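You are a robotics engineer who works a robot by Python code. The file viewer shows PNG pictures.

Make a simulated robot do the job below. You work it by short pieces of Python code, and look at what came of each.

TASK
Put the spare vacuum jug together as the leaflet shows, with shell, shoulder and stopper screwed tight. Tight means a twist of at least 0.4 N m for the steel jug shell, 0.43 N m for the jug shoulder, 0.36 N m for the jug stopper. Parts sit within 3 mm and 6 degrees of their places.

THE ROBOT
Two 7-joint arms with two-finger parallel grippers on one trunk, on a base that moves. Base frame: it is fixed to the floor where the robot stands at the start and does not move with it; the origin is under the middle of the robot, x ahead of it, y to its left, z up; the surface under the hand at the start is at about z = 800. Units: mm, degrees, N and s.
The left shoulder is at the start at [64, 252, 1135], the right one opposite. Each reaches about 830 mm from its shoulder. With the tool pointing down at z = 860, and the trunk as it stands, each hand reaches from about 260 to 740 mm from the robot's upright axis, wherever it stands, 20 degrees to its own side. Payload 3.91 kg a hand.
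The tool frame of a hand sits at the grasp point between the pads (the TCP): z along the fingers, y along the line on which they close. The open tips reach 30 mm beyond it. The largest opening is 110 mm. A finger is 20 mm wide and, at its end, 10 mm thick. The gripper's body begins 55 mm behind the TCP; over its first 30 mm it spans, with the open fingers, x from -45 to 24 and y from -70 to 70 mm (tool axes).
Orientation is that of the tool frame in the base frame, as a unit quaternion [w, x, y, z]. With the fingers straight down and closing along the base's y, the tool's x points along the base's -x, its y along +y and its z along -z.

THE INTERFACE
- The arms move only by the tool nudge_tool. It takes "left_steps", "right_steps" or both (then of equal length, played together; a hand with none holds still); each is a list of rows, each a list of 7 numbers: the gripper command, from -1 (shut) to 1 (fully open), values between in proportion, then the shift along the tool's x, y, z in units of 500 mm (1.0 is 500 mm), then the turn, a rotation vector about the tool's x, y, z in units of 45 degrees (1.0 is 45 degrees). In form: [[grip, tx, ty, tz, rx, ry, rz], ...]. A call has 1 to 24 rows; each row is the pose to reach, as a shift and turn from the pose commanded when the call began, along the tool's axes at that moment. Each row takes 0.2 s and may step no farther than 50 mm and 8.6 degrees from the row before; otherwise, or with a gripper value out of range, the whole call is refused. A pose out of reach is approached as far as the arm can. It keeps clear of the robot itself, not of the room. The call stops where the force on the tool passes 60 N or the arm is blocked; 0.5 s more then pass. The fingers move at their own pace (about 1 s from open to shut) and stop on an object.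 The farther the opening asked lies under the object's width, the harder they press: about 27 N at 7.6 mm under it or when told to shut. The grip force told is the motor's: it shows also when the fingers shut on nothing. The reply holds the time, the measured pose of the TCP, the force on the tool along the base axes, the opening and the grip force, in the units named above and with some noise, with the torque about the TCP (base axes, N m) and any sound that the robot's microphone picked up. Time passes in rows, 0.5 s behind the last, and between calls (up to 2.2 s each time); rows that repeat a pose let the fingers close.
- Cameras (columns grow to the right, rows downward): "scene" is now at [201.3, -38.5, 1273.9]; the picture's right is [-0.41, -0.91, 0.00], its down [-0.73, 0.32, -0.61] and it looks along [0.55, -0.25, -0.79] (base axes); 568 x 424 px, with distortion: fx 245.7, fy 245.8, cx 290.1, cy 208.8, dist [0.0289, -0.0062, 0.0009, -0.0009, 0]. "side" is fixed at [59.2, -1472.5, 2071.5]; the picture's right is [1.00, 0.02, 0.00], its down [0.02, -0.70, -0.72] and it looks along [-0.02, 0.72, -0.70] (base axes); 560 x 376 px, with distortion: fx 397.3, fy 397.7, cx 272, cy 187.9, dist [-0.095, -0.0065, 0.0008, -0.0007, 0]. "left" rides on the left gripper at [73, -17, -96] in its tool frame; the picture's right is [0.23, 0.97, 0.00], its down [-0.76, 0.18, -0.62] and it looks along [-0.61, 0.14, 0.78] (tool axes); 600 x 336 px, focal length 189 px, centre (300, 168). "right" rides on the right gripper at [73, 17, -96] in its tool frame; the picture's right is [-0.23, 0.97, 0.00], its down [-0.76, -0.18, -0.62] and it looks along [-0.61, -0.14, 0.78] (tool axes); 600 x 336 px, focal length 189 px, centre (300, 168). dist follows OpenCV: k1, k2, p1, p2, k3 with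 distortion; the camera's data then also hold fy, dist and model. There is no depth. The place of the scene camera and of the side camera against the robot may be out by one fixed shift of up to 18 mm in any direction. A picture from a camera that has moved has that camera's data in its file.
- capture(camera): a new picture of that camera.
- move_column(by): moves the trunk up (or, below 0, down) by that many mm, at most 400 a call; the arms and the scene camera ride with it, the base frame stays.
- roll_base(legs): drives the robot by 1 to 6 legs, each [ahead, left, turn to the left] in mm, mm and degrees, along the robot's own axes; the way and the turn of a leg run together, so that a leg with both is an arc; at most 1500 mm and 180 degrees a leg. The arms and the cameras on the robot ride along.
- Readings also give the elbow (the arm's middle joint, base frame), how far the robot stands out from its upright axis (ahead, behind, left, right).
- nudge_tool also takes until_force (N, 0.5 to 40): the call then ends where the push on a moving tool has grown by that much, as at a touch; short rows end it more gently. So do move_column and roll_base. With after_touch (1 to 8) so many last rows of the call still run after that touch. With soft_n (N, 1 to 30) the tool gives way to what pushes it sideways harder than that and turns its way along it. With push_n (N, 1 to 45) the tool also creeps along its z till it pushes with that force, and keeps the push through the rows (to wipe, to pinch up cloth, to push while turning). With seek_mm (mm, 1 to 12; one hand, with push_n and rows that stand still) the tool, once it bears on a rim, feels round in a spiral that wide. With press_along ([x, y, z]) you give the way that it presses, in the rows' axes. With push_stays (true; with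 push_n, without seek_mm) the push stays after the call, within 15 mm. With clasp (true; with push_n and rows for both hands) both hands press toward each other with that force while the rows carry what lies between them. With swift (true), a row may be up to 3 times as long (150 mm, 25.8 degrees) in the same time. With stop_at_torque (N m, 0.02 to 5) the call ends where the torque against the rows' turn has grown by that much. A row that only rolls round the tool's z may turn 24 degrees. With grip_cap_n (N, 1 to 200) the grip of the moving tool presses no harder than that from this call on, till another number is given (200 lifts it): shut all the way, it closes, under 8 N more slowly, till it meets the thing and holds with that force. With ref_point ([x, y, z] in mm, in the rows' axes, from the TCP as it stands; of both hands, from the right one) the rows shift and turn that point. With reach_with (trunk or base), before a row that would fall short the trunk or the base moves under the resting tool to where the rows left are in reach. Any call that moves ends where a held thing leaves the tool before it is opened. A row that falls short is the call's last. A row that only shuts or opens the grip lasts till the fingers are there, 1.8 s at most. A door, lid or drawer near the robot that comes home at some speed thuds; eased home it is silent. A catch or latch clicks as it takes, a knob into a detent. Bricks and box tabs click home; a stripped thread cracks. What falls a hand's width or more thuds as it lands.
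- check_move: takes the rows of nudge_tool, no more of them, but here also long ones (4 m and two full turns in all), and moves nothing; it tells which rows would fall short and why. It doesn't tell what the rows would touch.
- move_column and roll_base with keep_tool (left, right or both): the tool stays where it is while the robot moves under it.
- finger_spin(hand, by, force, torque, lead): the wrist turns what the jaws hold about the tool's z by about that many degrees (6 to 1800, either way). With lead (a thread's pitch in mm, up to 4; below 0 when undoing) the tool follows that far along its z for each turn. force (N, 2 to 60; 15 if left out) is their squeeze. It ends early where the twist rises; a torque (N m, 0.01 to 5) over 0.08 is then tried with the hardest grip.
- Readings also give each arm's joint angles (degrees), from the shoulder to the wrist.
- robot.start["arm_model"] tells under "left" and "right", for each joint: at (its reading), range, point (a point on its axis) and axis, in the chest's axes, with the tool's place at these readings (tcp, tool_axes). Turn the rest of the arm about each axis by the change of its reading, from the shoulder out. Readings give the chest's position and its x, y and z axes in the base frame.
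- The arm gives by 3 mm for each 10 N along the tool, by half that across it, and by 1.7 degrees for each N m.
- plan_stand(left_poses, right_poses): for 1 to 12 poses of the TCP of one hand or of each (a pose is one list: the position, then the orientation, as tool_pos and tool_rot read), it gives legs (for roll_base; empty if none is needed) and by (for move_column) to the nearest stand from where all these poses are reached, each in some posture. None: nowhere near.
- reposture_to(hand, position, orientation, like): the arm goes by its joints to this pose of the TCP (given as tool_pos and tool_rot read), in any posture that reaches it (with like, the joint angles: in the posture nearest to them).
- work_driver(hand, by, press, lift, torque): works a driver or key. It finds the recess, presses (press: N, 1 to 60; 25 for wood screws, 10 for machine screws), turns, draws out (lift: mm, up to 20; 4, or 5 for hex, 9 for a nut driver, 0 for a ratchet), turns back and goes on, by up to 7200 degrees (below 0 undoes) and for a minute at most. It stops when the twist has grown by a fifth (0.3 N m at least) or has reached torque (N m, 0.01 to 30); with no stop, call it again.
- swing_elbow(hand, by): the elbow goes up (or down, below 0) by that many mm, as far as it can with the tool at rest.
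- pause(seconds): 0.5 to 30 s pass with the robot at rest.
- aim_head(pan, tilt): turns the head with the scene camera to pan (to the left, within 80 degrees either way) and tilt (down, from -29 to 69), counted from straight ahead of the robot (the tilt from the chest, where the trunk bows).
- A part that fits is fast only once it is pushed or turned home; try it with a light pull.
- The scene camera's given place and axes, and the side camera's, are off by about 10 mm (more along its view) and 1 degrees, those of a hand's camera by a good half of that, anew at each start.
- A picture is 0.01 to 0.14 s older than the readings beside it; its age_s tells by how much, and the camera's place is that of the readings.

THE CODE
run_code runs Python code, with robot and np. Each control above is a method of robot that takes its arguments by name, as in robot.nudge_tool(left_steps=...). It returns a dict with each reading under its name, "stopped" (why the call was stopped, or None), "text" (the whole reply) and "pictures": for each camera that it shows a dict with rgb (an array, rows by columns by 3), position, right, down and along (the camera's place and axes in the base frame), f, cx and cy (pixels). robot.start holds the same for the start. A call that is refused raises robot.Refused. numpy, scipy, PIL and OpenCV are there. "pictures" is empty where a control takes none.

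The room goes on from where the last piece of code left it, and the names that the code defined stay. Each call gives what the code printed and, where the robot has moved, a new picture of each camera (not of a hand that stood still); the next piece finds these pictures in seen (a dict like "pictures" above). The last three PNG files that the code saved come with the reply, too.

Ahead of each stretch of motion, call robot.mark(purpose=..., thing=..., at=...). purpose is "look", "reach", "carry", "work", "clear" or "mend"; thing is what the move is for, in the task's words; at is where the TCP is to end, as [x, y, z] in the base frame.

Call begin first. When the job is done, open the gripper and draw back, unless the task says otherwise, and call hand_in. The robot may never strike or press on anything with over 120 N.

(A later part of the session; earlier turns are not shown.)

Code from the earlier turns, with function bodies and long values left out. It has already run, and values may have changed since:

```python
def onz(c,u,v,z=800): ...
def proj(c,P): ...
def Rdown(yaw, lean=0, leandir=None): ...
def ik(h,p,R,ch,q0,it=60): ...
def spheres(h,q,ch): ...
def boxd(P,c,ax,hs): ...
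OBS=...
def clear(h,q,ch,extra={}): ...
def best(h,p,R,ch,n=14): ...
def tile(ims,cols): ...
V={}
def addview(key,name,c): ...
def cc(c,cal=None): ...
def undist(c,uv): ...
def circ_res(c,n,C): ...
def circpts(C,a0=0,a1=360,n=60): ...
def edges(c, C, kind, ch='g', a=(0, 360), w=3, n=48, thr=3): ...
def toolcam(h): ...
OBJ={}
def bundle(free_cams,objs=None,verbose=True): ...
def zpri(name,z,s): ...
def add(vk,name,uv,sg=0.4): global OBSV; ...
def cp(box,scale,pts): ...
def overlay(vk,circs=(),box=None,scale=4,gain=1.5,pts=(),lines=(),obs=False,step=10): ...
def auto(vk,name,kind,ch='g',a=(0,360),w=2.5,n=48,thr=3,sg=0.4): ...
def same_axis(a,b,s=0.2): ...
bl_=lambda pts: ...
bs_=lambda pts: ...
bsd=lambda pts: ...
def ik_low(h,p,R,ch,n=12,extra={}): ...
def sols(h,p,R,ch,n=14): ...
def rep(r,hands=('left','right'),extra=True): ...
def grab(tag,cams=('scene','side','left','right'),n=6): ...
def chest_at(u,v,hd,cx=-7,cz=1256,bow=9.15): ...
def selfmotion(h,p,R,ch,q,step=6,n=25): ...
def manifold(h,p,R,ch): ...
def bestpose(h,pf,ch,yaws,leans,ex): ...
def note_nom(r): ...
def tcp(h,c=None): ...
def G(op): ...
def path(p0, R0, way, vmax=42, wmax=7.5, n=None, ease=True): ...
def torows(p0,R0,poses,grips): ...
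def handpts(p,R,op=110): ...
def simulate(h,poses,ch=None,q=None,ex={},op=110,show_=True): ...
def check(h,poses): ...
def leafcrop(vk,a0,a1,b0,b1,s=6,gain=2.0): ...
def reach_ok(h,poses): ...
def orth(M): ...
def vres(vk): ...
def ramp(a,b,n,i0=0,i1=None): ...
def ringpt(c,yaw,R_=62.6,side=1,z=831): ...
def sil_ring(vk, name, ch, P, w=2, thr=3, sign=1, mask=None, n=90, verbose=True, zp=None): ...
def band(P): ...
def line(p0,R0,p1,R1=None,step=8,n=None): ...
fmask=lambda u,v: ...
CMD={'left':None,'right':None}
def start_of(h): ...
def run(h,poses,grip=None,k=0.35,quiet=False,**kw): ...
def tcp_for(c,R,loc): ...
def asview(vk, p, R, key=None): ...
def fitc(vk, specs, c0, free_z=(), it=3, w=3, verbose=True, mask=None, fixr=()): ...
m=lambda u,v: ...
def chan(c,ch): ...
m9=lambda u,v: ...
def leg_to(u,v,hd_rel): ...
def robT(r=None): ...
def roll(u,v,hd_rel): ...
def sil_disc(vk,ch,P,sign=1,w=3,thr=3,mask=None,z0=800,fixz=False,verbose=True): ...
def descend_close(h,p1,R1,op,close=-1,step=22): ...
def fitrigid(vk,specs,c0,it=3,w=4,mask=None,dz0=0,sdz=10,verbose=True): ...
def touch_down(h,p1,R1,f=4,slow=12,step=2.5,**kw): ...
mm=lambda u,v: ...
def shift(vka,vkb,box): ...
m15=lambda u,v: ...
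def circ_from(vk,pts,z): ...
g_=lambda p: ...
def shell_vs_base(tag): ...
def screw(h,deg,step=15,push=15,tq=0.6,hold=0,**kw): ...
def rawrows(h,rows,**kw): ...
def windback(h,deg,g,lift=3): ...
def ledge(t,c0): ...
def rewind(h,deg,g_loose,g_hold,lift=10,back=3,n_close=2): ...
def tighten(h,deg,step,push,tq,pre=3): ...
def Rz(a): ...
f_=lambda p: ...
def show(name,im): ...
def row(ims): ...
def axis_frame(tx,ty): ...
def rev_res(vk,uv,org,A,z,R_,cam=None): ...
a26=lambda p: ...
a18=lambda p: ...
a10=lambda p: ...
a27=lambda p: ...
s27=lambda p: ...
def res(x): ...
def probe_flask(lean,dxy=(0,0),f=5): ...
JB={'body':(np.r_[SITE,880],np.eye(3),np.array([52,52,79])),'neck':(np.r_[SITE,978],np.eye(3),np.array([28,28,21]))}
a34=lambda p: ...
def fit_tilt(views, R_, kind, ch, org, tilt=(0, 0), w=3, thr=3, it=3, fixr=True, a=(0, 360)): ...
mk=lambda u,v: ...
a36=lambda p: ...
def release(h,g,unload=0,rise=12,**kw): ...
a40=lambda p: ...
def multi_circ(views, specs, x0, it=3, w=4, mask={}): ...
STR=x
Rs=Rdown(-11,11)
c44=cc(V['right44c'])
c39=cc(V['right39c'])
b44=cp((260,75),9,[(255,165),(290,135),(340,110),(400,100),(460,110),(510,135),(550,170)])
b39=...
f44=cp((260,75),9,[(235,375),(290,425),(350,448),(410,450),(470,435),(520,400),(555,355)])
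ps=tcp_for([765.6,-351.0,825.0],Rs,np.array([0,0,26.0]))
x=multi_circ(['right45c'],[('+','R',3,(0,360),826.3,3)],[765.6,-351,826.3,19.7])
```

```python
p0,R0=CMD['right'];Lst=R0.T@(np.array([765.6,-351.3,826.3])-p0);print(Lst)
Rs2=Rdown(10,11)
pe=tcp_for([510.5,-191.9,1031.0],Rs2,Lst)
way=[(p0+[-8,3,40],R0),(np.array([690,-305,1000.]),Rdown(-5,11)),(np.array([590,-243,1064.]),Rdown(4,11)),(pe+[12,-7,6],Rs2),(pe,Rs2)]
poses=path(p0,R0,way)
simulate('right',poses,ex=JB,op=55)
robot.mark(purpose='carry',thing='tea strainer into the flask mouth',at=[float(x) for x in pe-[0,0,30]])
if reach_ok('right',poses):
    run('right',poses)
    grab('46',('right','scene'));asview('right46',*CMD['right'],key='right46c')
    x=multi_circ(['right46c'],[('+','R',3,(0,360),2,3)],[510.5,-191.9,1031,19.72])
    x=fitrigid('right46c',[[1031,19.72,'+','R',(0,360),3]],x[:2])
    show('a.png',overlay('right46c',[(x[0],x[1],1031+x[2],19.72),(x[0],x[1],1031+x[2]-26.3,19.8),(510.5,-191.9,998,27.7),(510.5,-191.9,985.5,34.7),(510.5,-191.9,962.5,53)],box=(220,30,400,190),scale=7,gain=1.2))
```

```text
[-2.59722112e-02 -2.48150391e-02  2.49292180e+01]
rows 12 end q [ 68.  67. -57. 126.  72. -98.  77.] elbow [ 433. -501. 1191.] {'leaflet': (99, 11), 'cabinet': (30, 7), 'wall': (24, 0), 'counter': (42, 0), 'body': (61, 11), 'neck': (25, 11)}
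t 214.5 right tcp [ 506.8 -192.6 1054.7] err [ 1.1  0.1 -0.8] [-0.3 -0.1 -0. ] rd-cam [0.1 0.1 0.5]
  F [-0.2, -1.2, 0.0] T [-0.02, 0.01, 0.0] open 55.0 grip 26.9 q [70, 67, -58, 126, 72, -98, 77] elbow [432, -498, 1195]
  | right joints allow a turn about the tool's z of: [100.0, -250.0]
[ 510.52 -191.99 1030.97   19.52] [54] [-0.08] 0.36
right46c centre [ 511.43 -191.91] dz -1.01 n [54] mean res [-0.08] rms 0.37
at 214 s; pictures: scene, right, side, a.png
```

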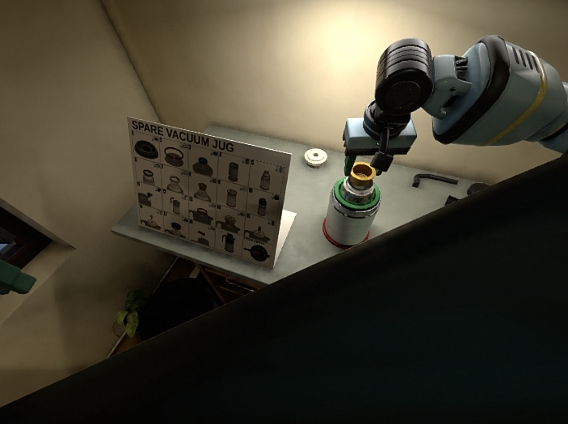

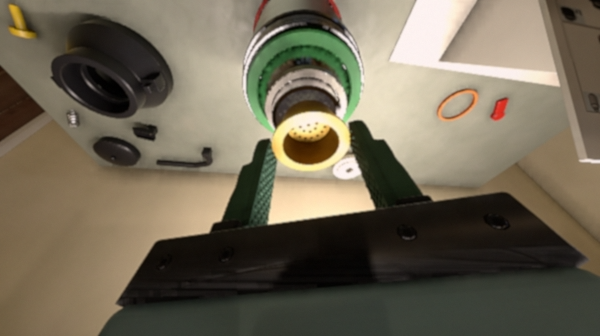

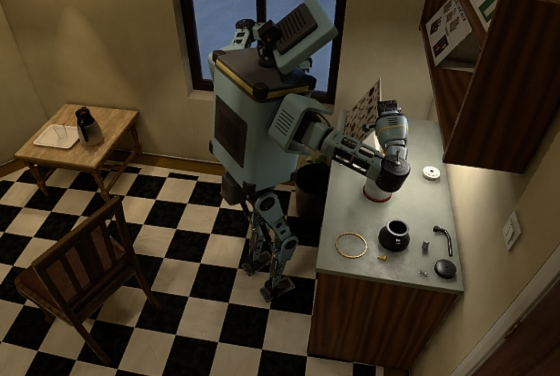

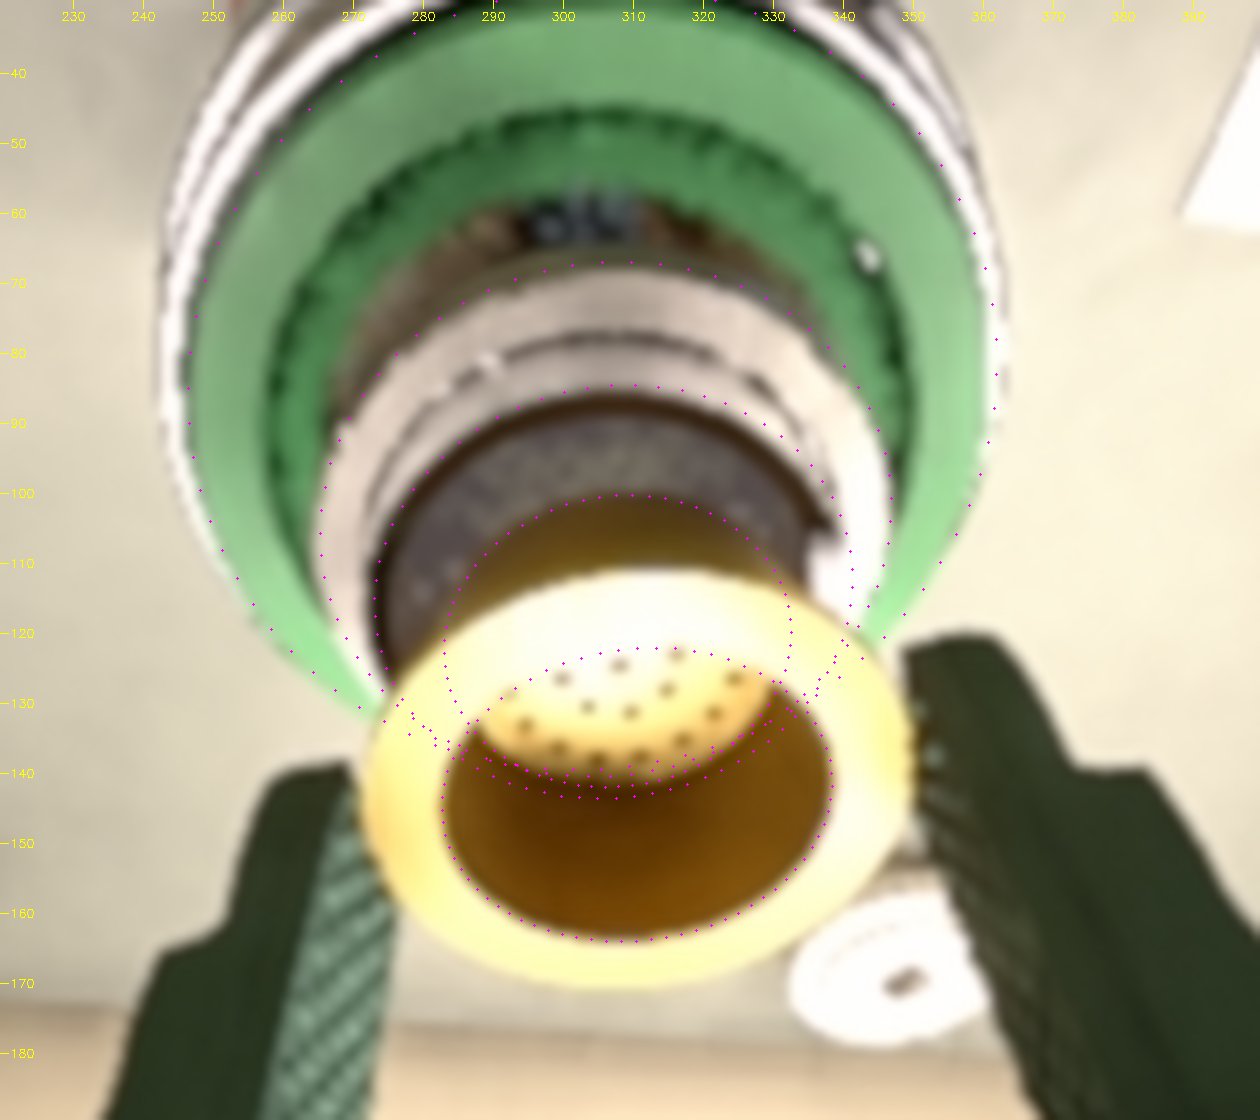

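```python
pc,Rc=CMD['right'];pt=np.r_[pc[:2]+[0.5,-0.7],pc[2]-33]
poses=line(pc,Rc,np.r_[pt[:2],pc[2]-5],step=5)+line(np.r_[pt[:2],pc[2]-5],Rc,pt+[0,0,10],step=4.5);poses+=line(poses[-1][0],Rc,pt,step=2.5)
r=run('right',poses,until_force=5)
grab('47',('right','scene'));asview('right47',*CMD['right'],key='right47c')
top=CMD['right'][0]+CMD['right'][1]@Lst;print('strainer top',top)
show('a.png',row([overlay('right47c',[(*top,19.72),(510.9,-192.4,998,27.7),(510.9,-192.4,985.5,34.7)],box=(240,60,380,190),scale=7,gain=1.2),overlay('scene47',box=(330,150,400,215),scale=13,gain=1.3)]))
```

```text
t 216.7 right tcp [ 505.9 -193.6 1031.4] err [-0.8 -0.2  9.2] [-0.2  0.   0. ] rd-cam [-0.1  0.2 -0.1]
  F [-1.2, 0.0, 0.9] T [-0.04, 0.0, -0.01] open 55.0 grip 26.8 q [67, 68, -60, 125, 70, -95, 77] elbow [431, -504, 1186]
  | right joints allow a turn about the tool's z of: [100.0, -250.0]
  | stopped in row 9 (right hand): the force on the tool changed by as much as was asked; the commanded pose now lies on the row's line, as far along as the tool got
strainer top [ 511.38633023 -192.62074939 1006.98391782]
at 217 s; pictures: scene, right, side, a.png
```

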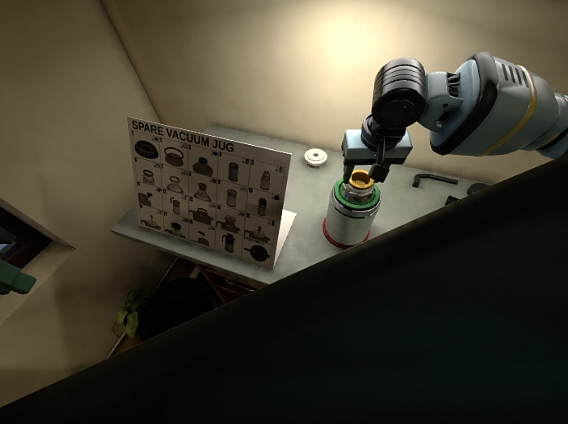

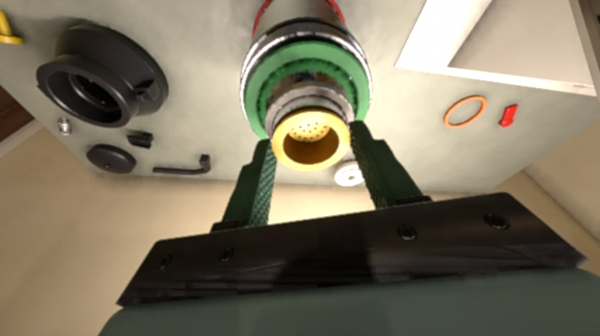

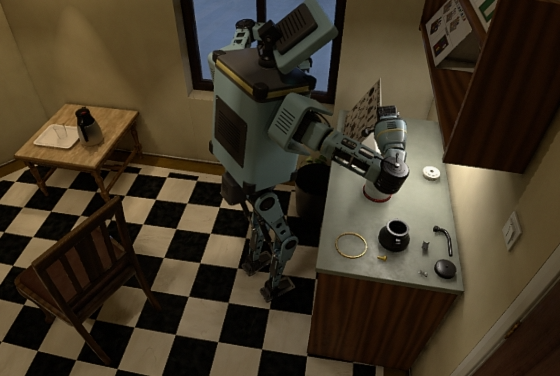

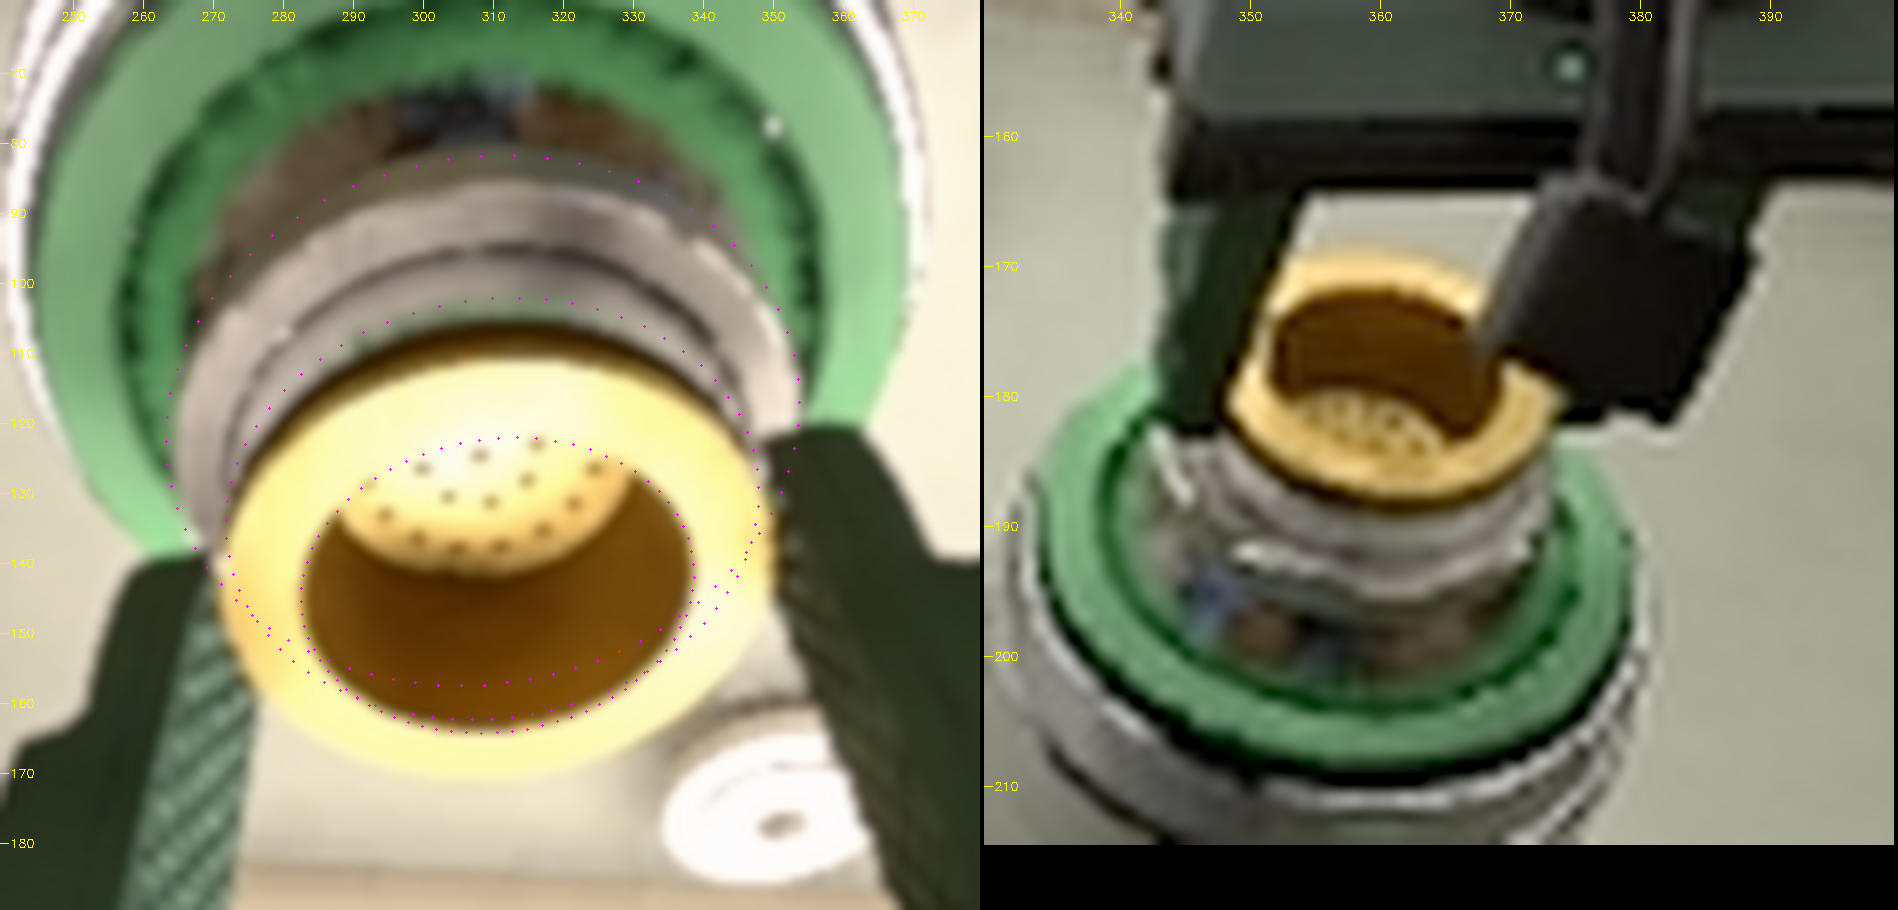

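```python
ims=[]
for vk in ['right43c','right46c','right47c']:
    fitrigid(vk,[[962.5,52.3,'-','green',(100,270),3]],[510.5,-192],sdz=.01)
    fitrigid(vk,[[985.5,34.4,'-','g',(130,240),3]],[510.5,-192],sdz=.01,w=5)
    ims.append(overlay(vk,[(510.5,-192,998,27.7),(510.5,-192,985.5,34.4),(510.5,-192,962.5,52.3),(510.5,-192,806,66)],box=(230,0,390,170),scale=4,gain=1.2))
show('a.png',row(ims))
print(shift('scene46','scene47',(320,195,380,255)),shift('scene40','scene47',(320,195,380,255)))
show('b.png',row([overlay(k,box=(315,150,400,255),scale=7,gain=1.3) for k in ('scene40','scene46','scene47')]))
```

```text
right43c centre [ 509.72 -192.34] dz -0.0 n [60] mean res [-0.06] rms 0.33
right43c centre [ 510.71 -191.94] dz 0.0 n [60] mean res [-0.03] rms 0.32
right46c centre [ 509.97 -192.54] dz -0.0 n [60] mean res [-0.03] rms 0.18
right46c centre [ 511.25 -192.26] dz -0.0 n [60] mean res [-0.05] rms 0.41
right47c centre [ 511.83 -191.96] dz -0.0 n [60] mean res [-0.03] rms 0.23
right47c centre [ 513.04 -191.87] dz 0.0 n [60] mean res [-0.03] rms 0.43
[ 0.09 -0.15] [ 0.08 -0.16]
at 217 s; pictures: a.png, b.png
```

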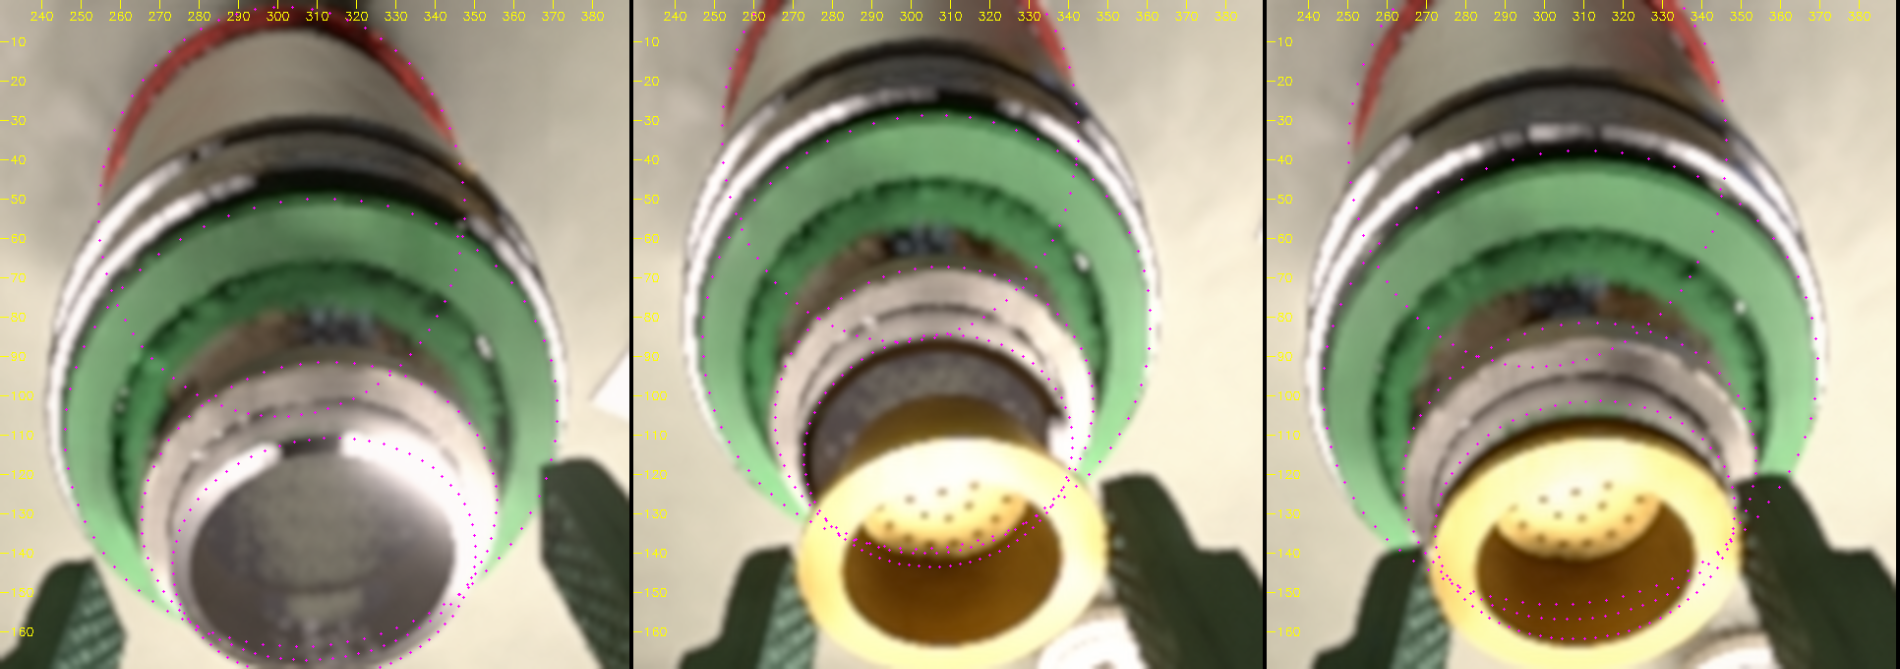

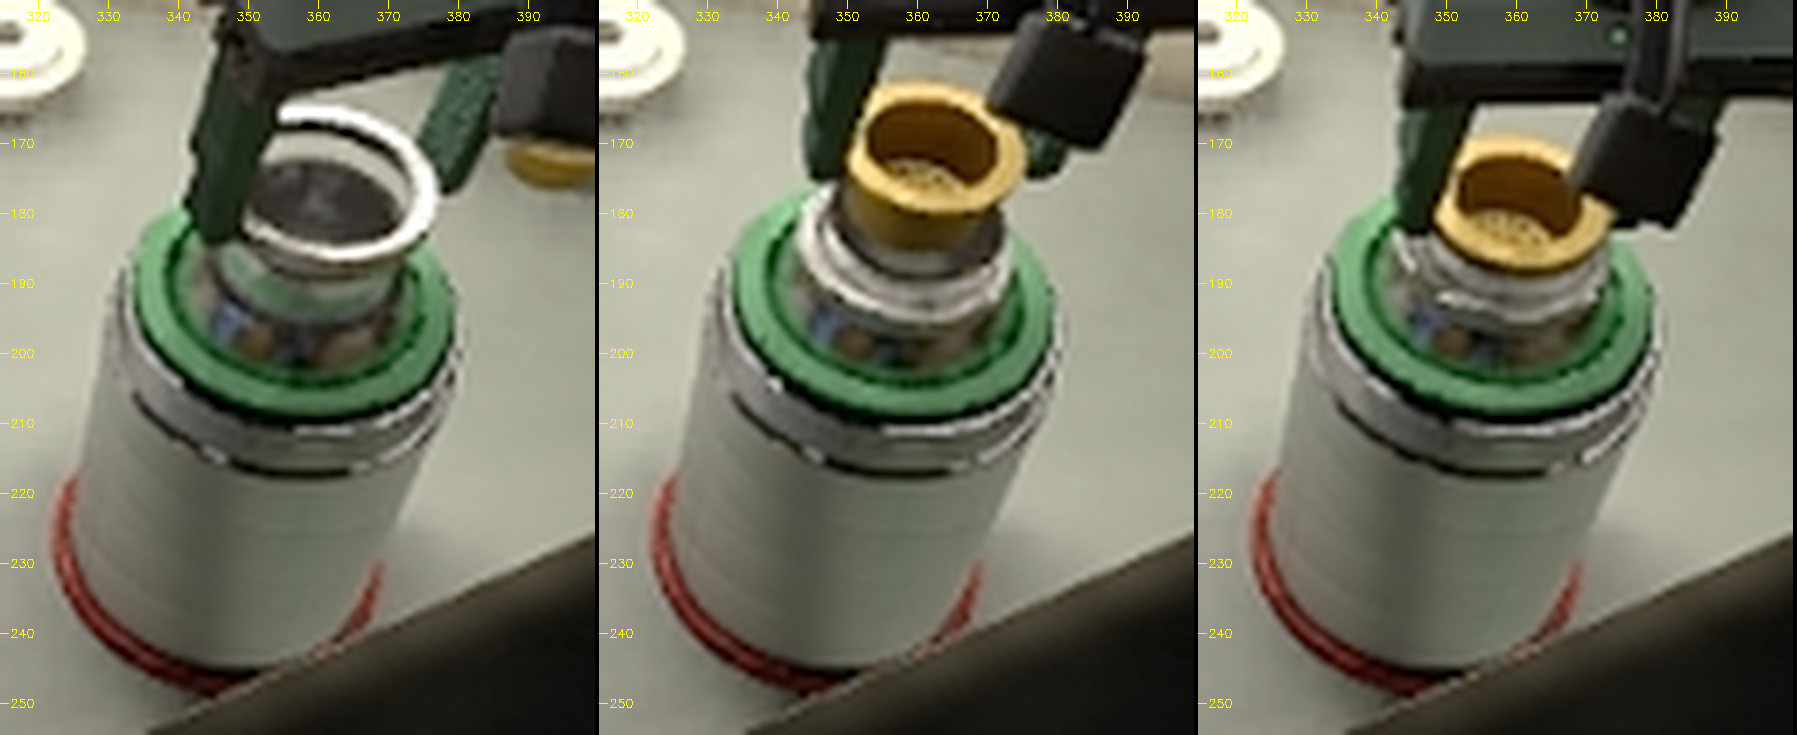

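```python
pc,Rc=CMD['right']
robot.mark(purpose='work',thing='tea strainer pressed into the flask mouth',at=[510.7,-192.2,1031.0])
Rv=Rdown(4,0);pv=np.array([511.0,-192.3,1036.0])
poses=[(pc,Rc)]*2+[(pc+[1,0,5],Rdown(9,9)),((pc+pv)/2+[1,0,4],Rdown(7,4.5)),(pv,Rv)]
run('right',poses,[G(63)]*3+[G(52),G(37)])
grab('48',('right',));asview('right48',*CMD['right'],key='right48c')
x=fitrigid('right48c',[[1001,19.72,'+','R',(0,360),3]],[510.7,-192.2])
show('a.png',overlay('right48c',[(x[0],x[1],1001+x[2],19.72),(x[0],x[1],1001+x[2],27.5),(510.9,-192.2,985.5,34.4),(510,-192.2,962.5,52.3)],box=(230,40,390,190),scale=7,gain=1.2))
```

```text
t 218.4 right tcp [ 509.8 -192.1 1035.5] err [-1.2  0.2 -0.5] [-0.1  0.1  0.1] rd-cam [0.3 0.4 1.8]
  F [0.3, 0.8, -0.7] T [-0.02, 0.0, 0.01] open 37.4 grip 0.1 q [68, 64, -58, 117, 80, -99, 78] elbow [438, -489, 1185]
  | right joints allow a turn about the tool's z of: [90.0, -250.0]
right48c centre [ 513.65 -192.97] dz -2.11 n [37] mean res [-0.02] rms 0.38
at 218 s; pictures: scene, right, side, a.png
```

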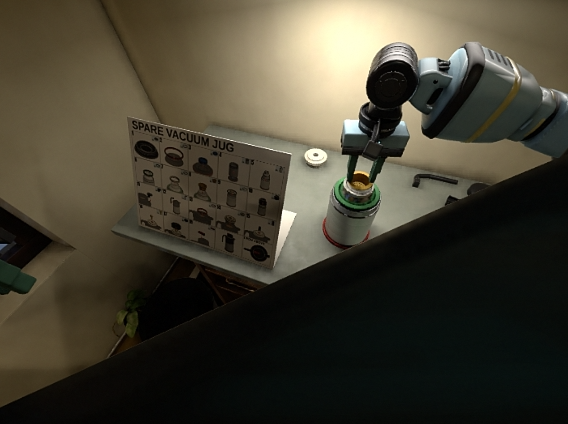

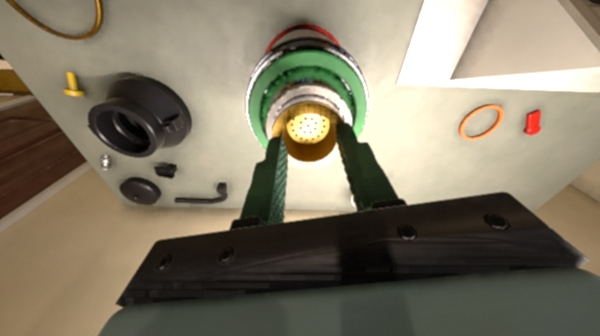

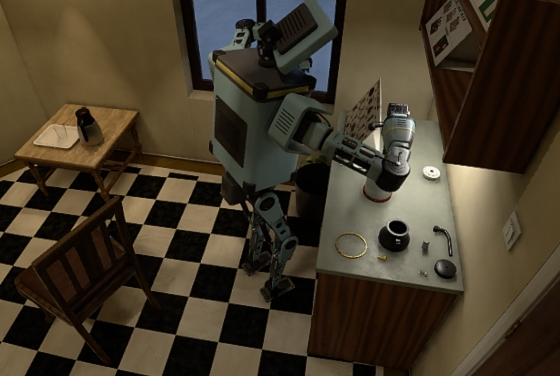

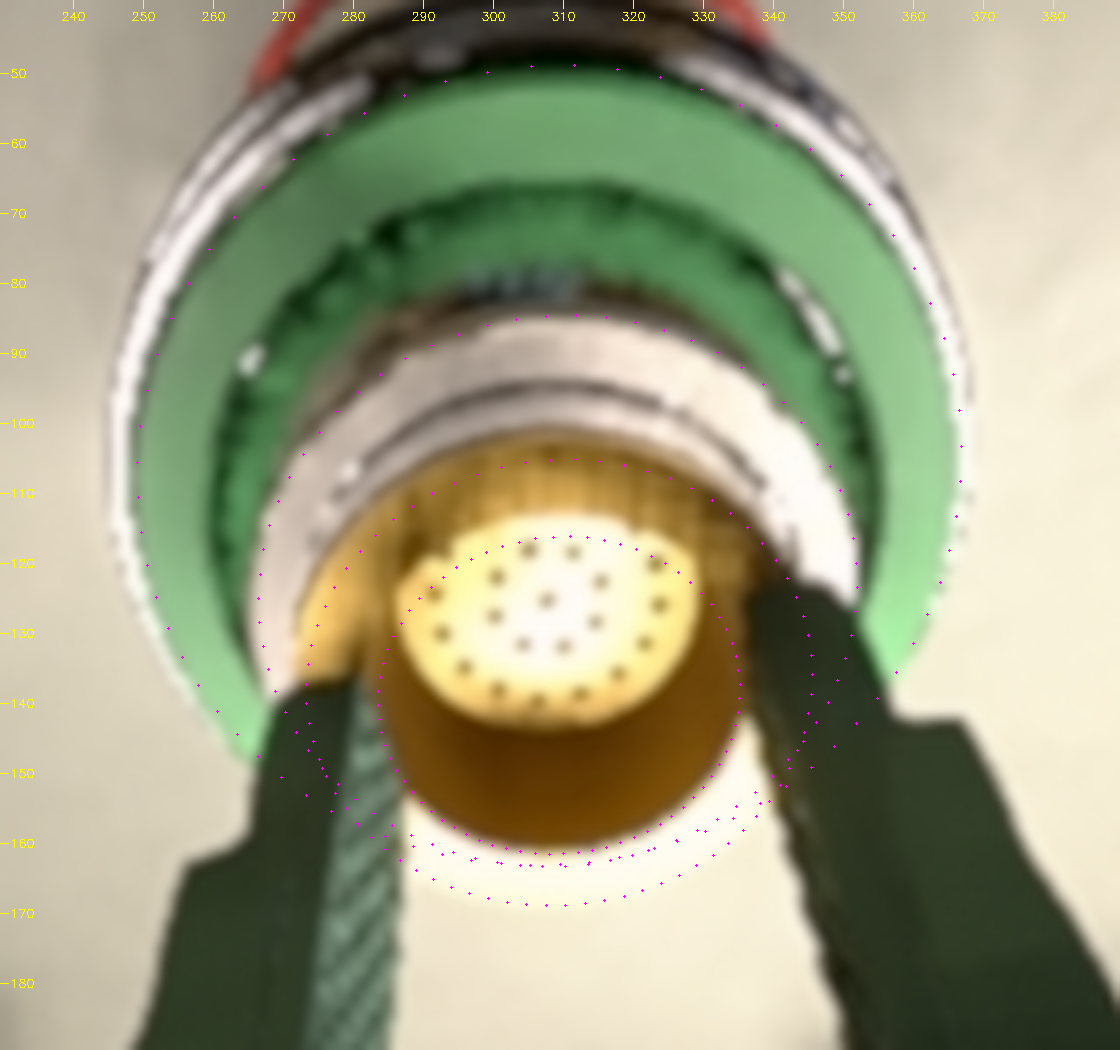

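```python
pc,Rc=CMD['right']
poses=line(pc,Rc,np.r_[511.0,-192.4,1024.0],step=2.2)
r=run('right',poses,until_force=12)
print(CMD['right'][0])
grab('49',('right',));asview('right49',*CMD['right'],key='right49c')
import os
print([f for f in os.listdir('.') if f.endswith('png')][:60])
show('a.png',overlay('right49c',[(511,-192.3,1001,19.72),(511,-192.3,1001,27.5),(510.9,-192.2,985.5,34.4),(510,-192.2,962.5,52.3)],box=(230,20,390,190),scale=6,gain=1.2))
```

```text
t 219.9 right tcp [ 511.3 -190.9 1034.2] err [ 0.3  1.5 10.2] [ 0.  -0.   0.2] rd-cam [-0.9 -0.7  0.3]
  F [-0.1, 0.5, 0.3] T [0.0, -0.03, -0.01] open 37.4 grip 0.0 q [68, 64, -58, 117, 80, -99, 78] elbow [437, -485, 1180]
  | right joints allow a turn about the tool's z of: [90.0, -250.0]
  | stopped in row 5 (right hand): the force on the tool changed by as much as was asked; the commanded pose now lies on the row's line, as far along as the tool got
[ 510.63590363 -192.26752025 1034.25270703]
['a.png', 'c.png', 'b.png']
at 220 s; pictures: scene, side, a.png
```

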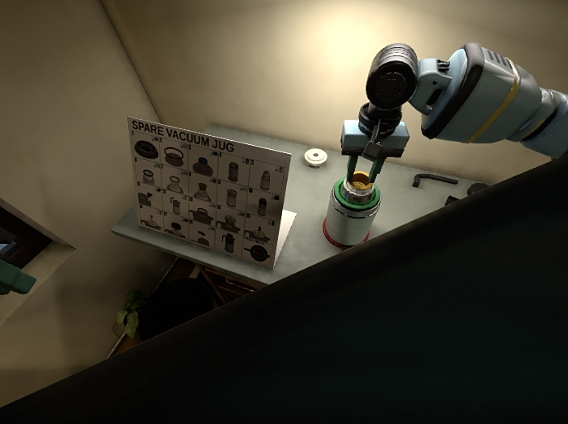

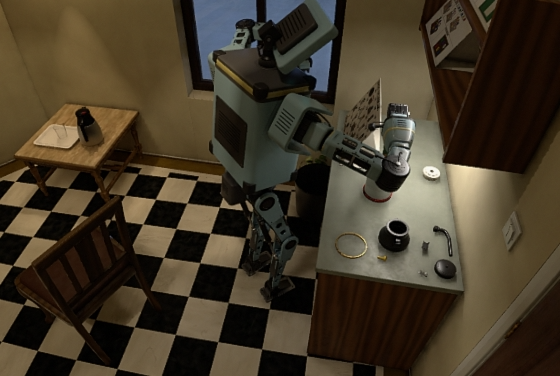

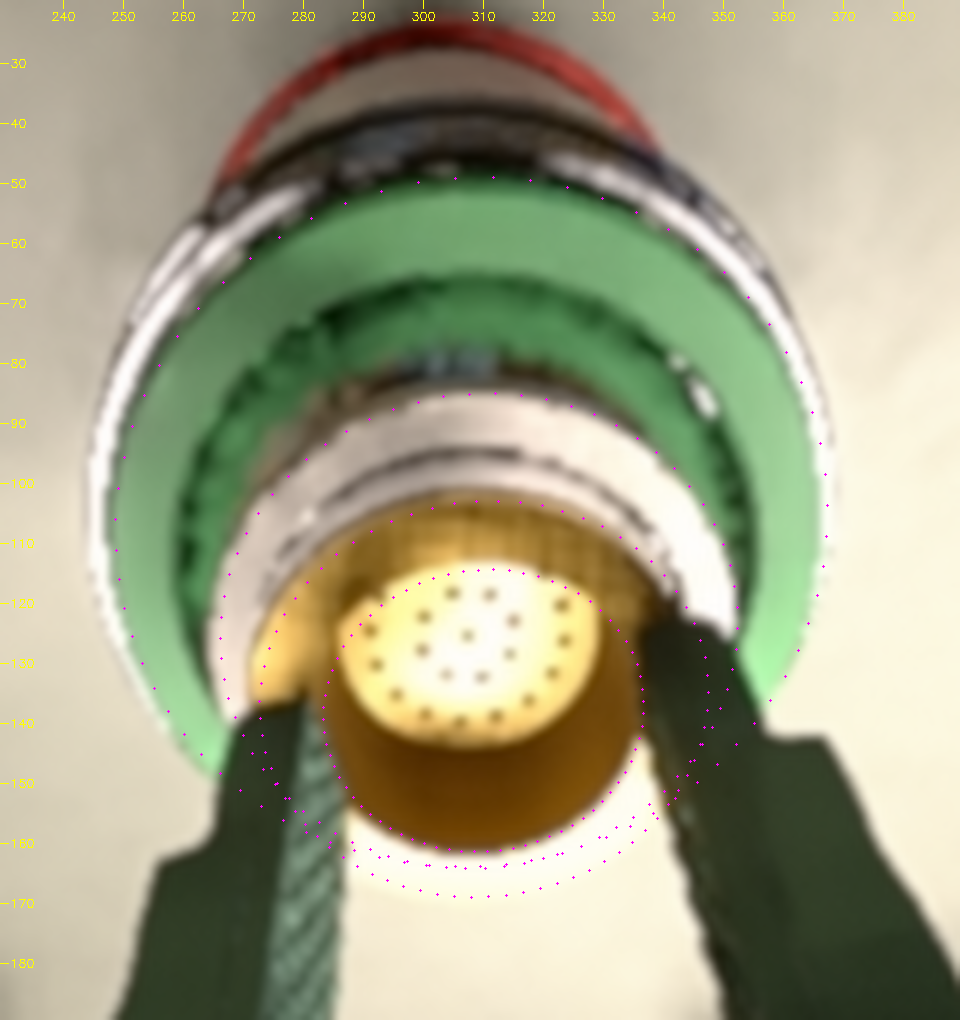

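```python
BR=np.array([353.3,-494,806.])
cand=[]
for k,c in V.items():
    if 'rgb' not in c or k=='tmp': continue
    c2=cc(c);d=BR-c2['position']
    if d@c2['along']<=20: continue
    uv=proj(c2,circpts((353.3,-494,806,62),n=24));H,W=c['rgb'].shape[:2]
    fr=np.mean((uv[:,0]>0)&(uv[:,0]<W)&(uv[:,1]>0)&(uv[:,1]<H))
    if fr>.3: cand.append((round(np.linalg.norm(d)),k,round(fr,2),uv.min(0).round(),uv.max(0).round()))
for x in sorted(cand,key=lambda x:x[0])[:16]: print(x)
print([k for k in OBJ])
```

```text
(357, 'left8c', np.float64(1.0), array([ 61., 151.]), array([159., 221.]))
(358, 'left8', np.float64(1.0), array([ 62., 151.]), array([159., 220.]))
(363, 'left9', np.float64(1.0), array([ 78., 143.]), array([170., 211.]))
(364, 'left9c', np.float64(1.0), array([ 79., 143.]), array([170., 212.]))
(372, 'left7', np.float64(1.0), array([ 86., 136.]), array([173., 204.]))
(372, 'left7c', np.float64(1.0), array([ 85., 138.]), array([172., 206.]))
(403, 'right0', np.float64(1.0), array([234.,  80.]), array([296., 140.]))
(432, 'right25', np.float64(1.0), array([ 29., 112.]), array([132., 183.]))
(448, 'right49c', np.float64(0.42), array([ -49., -115.]), array([95., 38.]))
(449, 'right48', np.float64(0.42), array([ -45., -113.]), array([97., 38.]))
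(449, 'right48c', np.float64(0.42), array([ -47., -114.]), array([96., 38.]))
(449, 'right49', np.float64(0.38), array([ -53., -119.]), array([93., 36.]))
(456, 'right21', np.float64(1.0), array([191., 204.]), array([251., 239.]))
(467, 'right20c', np.float64(1.0), array([331., 211.]), array([387., 243.]))
(467, 'right22', np.float64(1.0), array([319., 215.]), array([373., 247.]))
(468, 'right20', np.float64(1.0), array([331., 210.]), array([386., 243.]))
['shelltop', 'brass', 'leafBR', 'pinhead', 'blue', 'basec', 'ctrBR', 'ctrFR', 'green_m', 'b_rim', 'b_seat', 'b_fl', 'b_t2', 's_top', 's_bot', 'white', 'orange', 'f_top']
at 220 s; pictures: none, as the robot has not moved
```

```python
show('a.png',row([overlay('left8c',box=(55,140,170,230),scale=8,gain=1.4),overlay('right25',box=(22,105,140,190),scale=8,gain=1.4)]))
# best leaflet views
Lc=OBS['leaflet'][0]
for k in ['left1','left2','left3','left4','left5','left6','scene0','scene1','scene2','scene3','scene4']:
    c2=cc(V[k]);print(k,round(np.linalg.norm(Lc-c2['position'])),proj(c2,Lc[None]).round())
print(OBJ['brass'],OBJ['s_top'],OBJ['s_bot'])
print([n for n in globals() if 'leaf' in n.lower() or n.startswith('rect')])
```

```text
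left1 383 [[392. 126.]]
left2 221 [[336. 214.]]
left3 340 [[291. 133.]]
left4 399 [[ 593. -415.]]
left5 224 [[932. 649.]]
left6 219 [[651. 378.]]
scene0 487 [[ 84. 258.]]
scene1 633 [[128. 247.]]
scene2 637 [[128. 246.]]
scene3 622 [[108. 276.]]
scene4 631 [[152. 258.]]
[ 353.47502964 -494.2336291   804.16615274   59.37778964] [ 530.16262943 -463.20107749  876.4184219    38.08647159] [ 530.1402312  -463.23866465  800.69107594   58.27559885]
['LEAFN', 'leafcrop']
at 220 s; pictures: a.png
```

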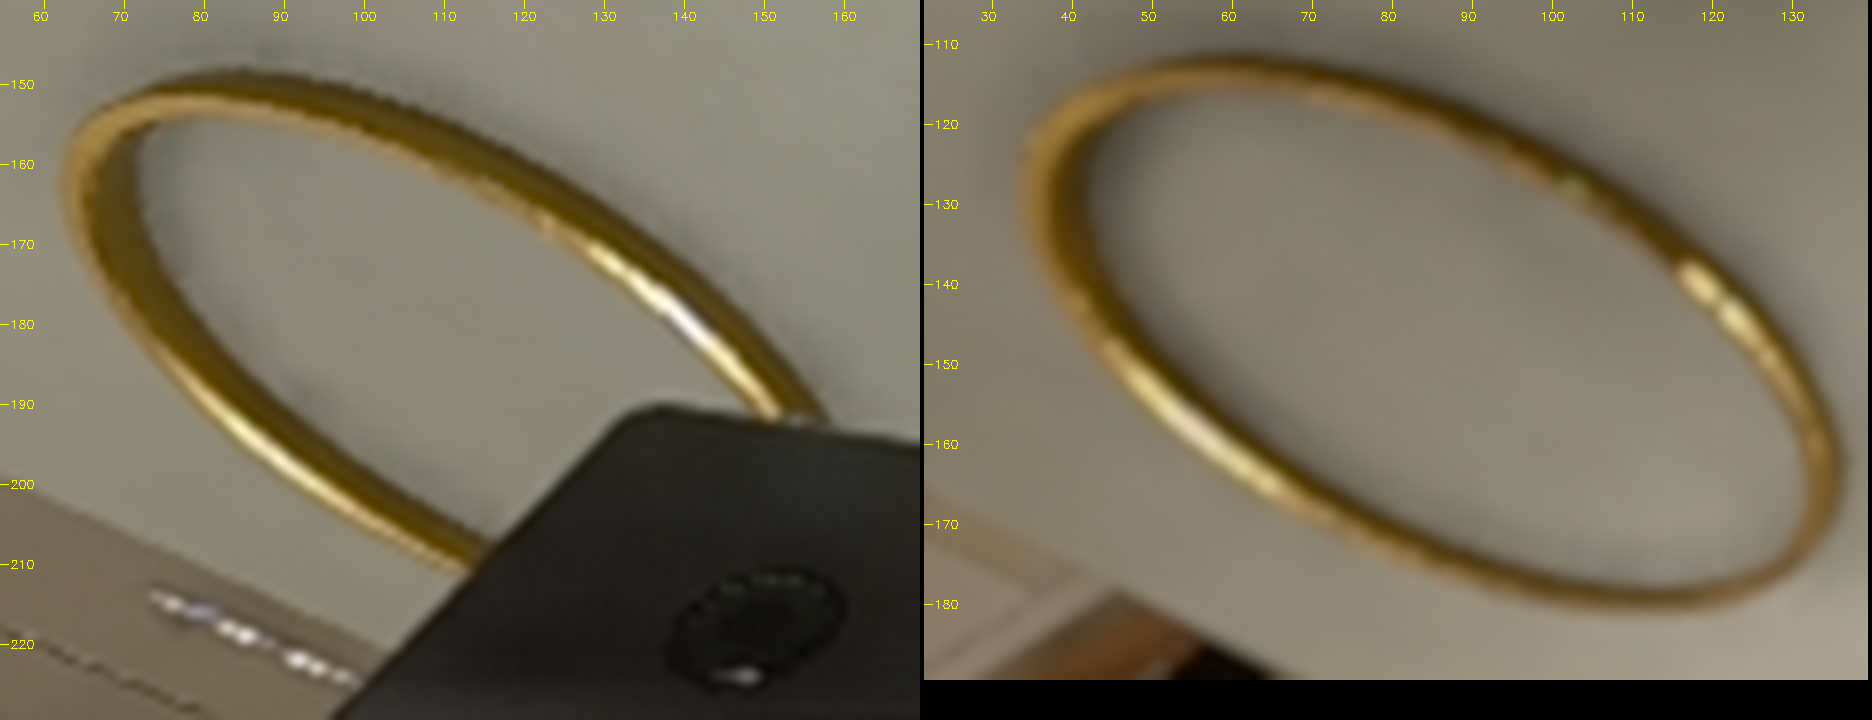

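```python
Pa=sil_ring('left8c','brassL','yel',[353.4,-494,800,809,57.5,61],w=3,zp=(800,.05),mask=lambda u,v:v<188 or (u<110))
Pb=sil_ring('right25','brassR','yel',[353.4,-494,800,809,57.5,61],w=4,zp=(800,.05))
Pc=sil_ring('left9c','brassL9','yel',[353.4,-494,800,809,57.5,61],w=3,zp=(800,.05),mask=lambda u,v:v<186 or (u<112))
f=lambda P:[(P[0],P[1],z,r_) for z in P[2:4] for r_ in P[4:6]]
show('a.png',row([overlay('left8c',f(Pa),box=(55,140,170,230),scale=8,gain=1.4),overlay('right25',f(Pb),box=(22,105,140,190),scale=8,gain=1.4)]))
show('b.png',overlay('left2',scale=3,gain=1.6,step=50))
show('c.png',overlay('left3',scale=3,gain=1.6,step=50))
```

```text
brassL [ 354.02 -493.96  800.    806.26   57.8    61.46] n [21, 30, 26, 23] rms 0.28
brassR [ 355.15 -493.75  800.    803.3    57.31   61.17] n [40, 50, 42, 40] rms 0.34
brassL9 [ 353.15 -495.76  800.    806.14   58.43   62.09] n [17, 26, 19, 27] rms 0.32
at 220 s; pictures: a.png, b.png, c.png
```

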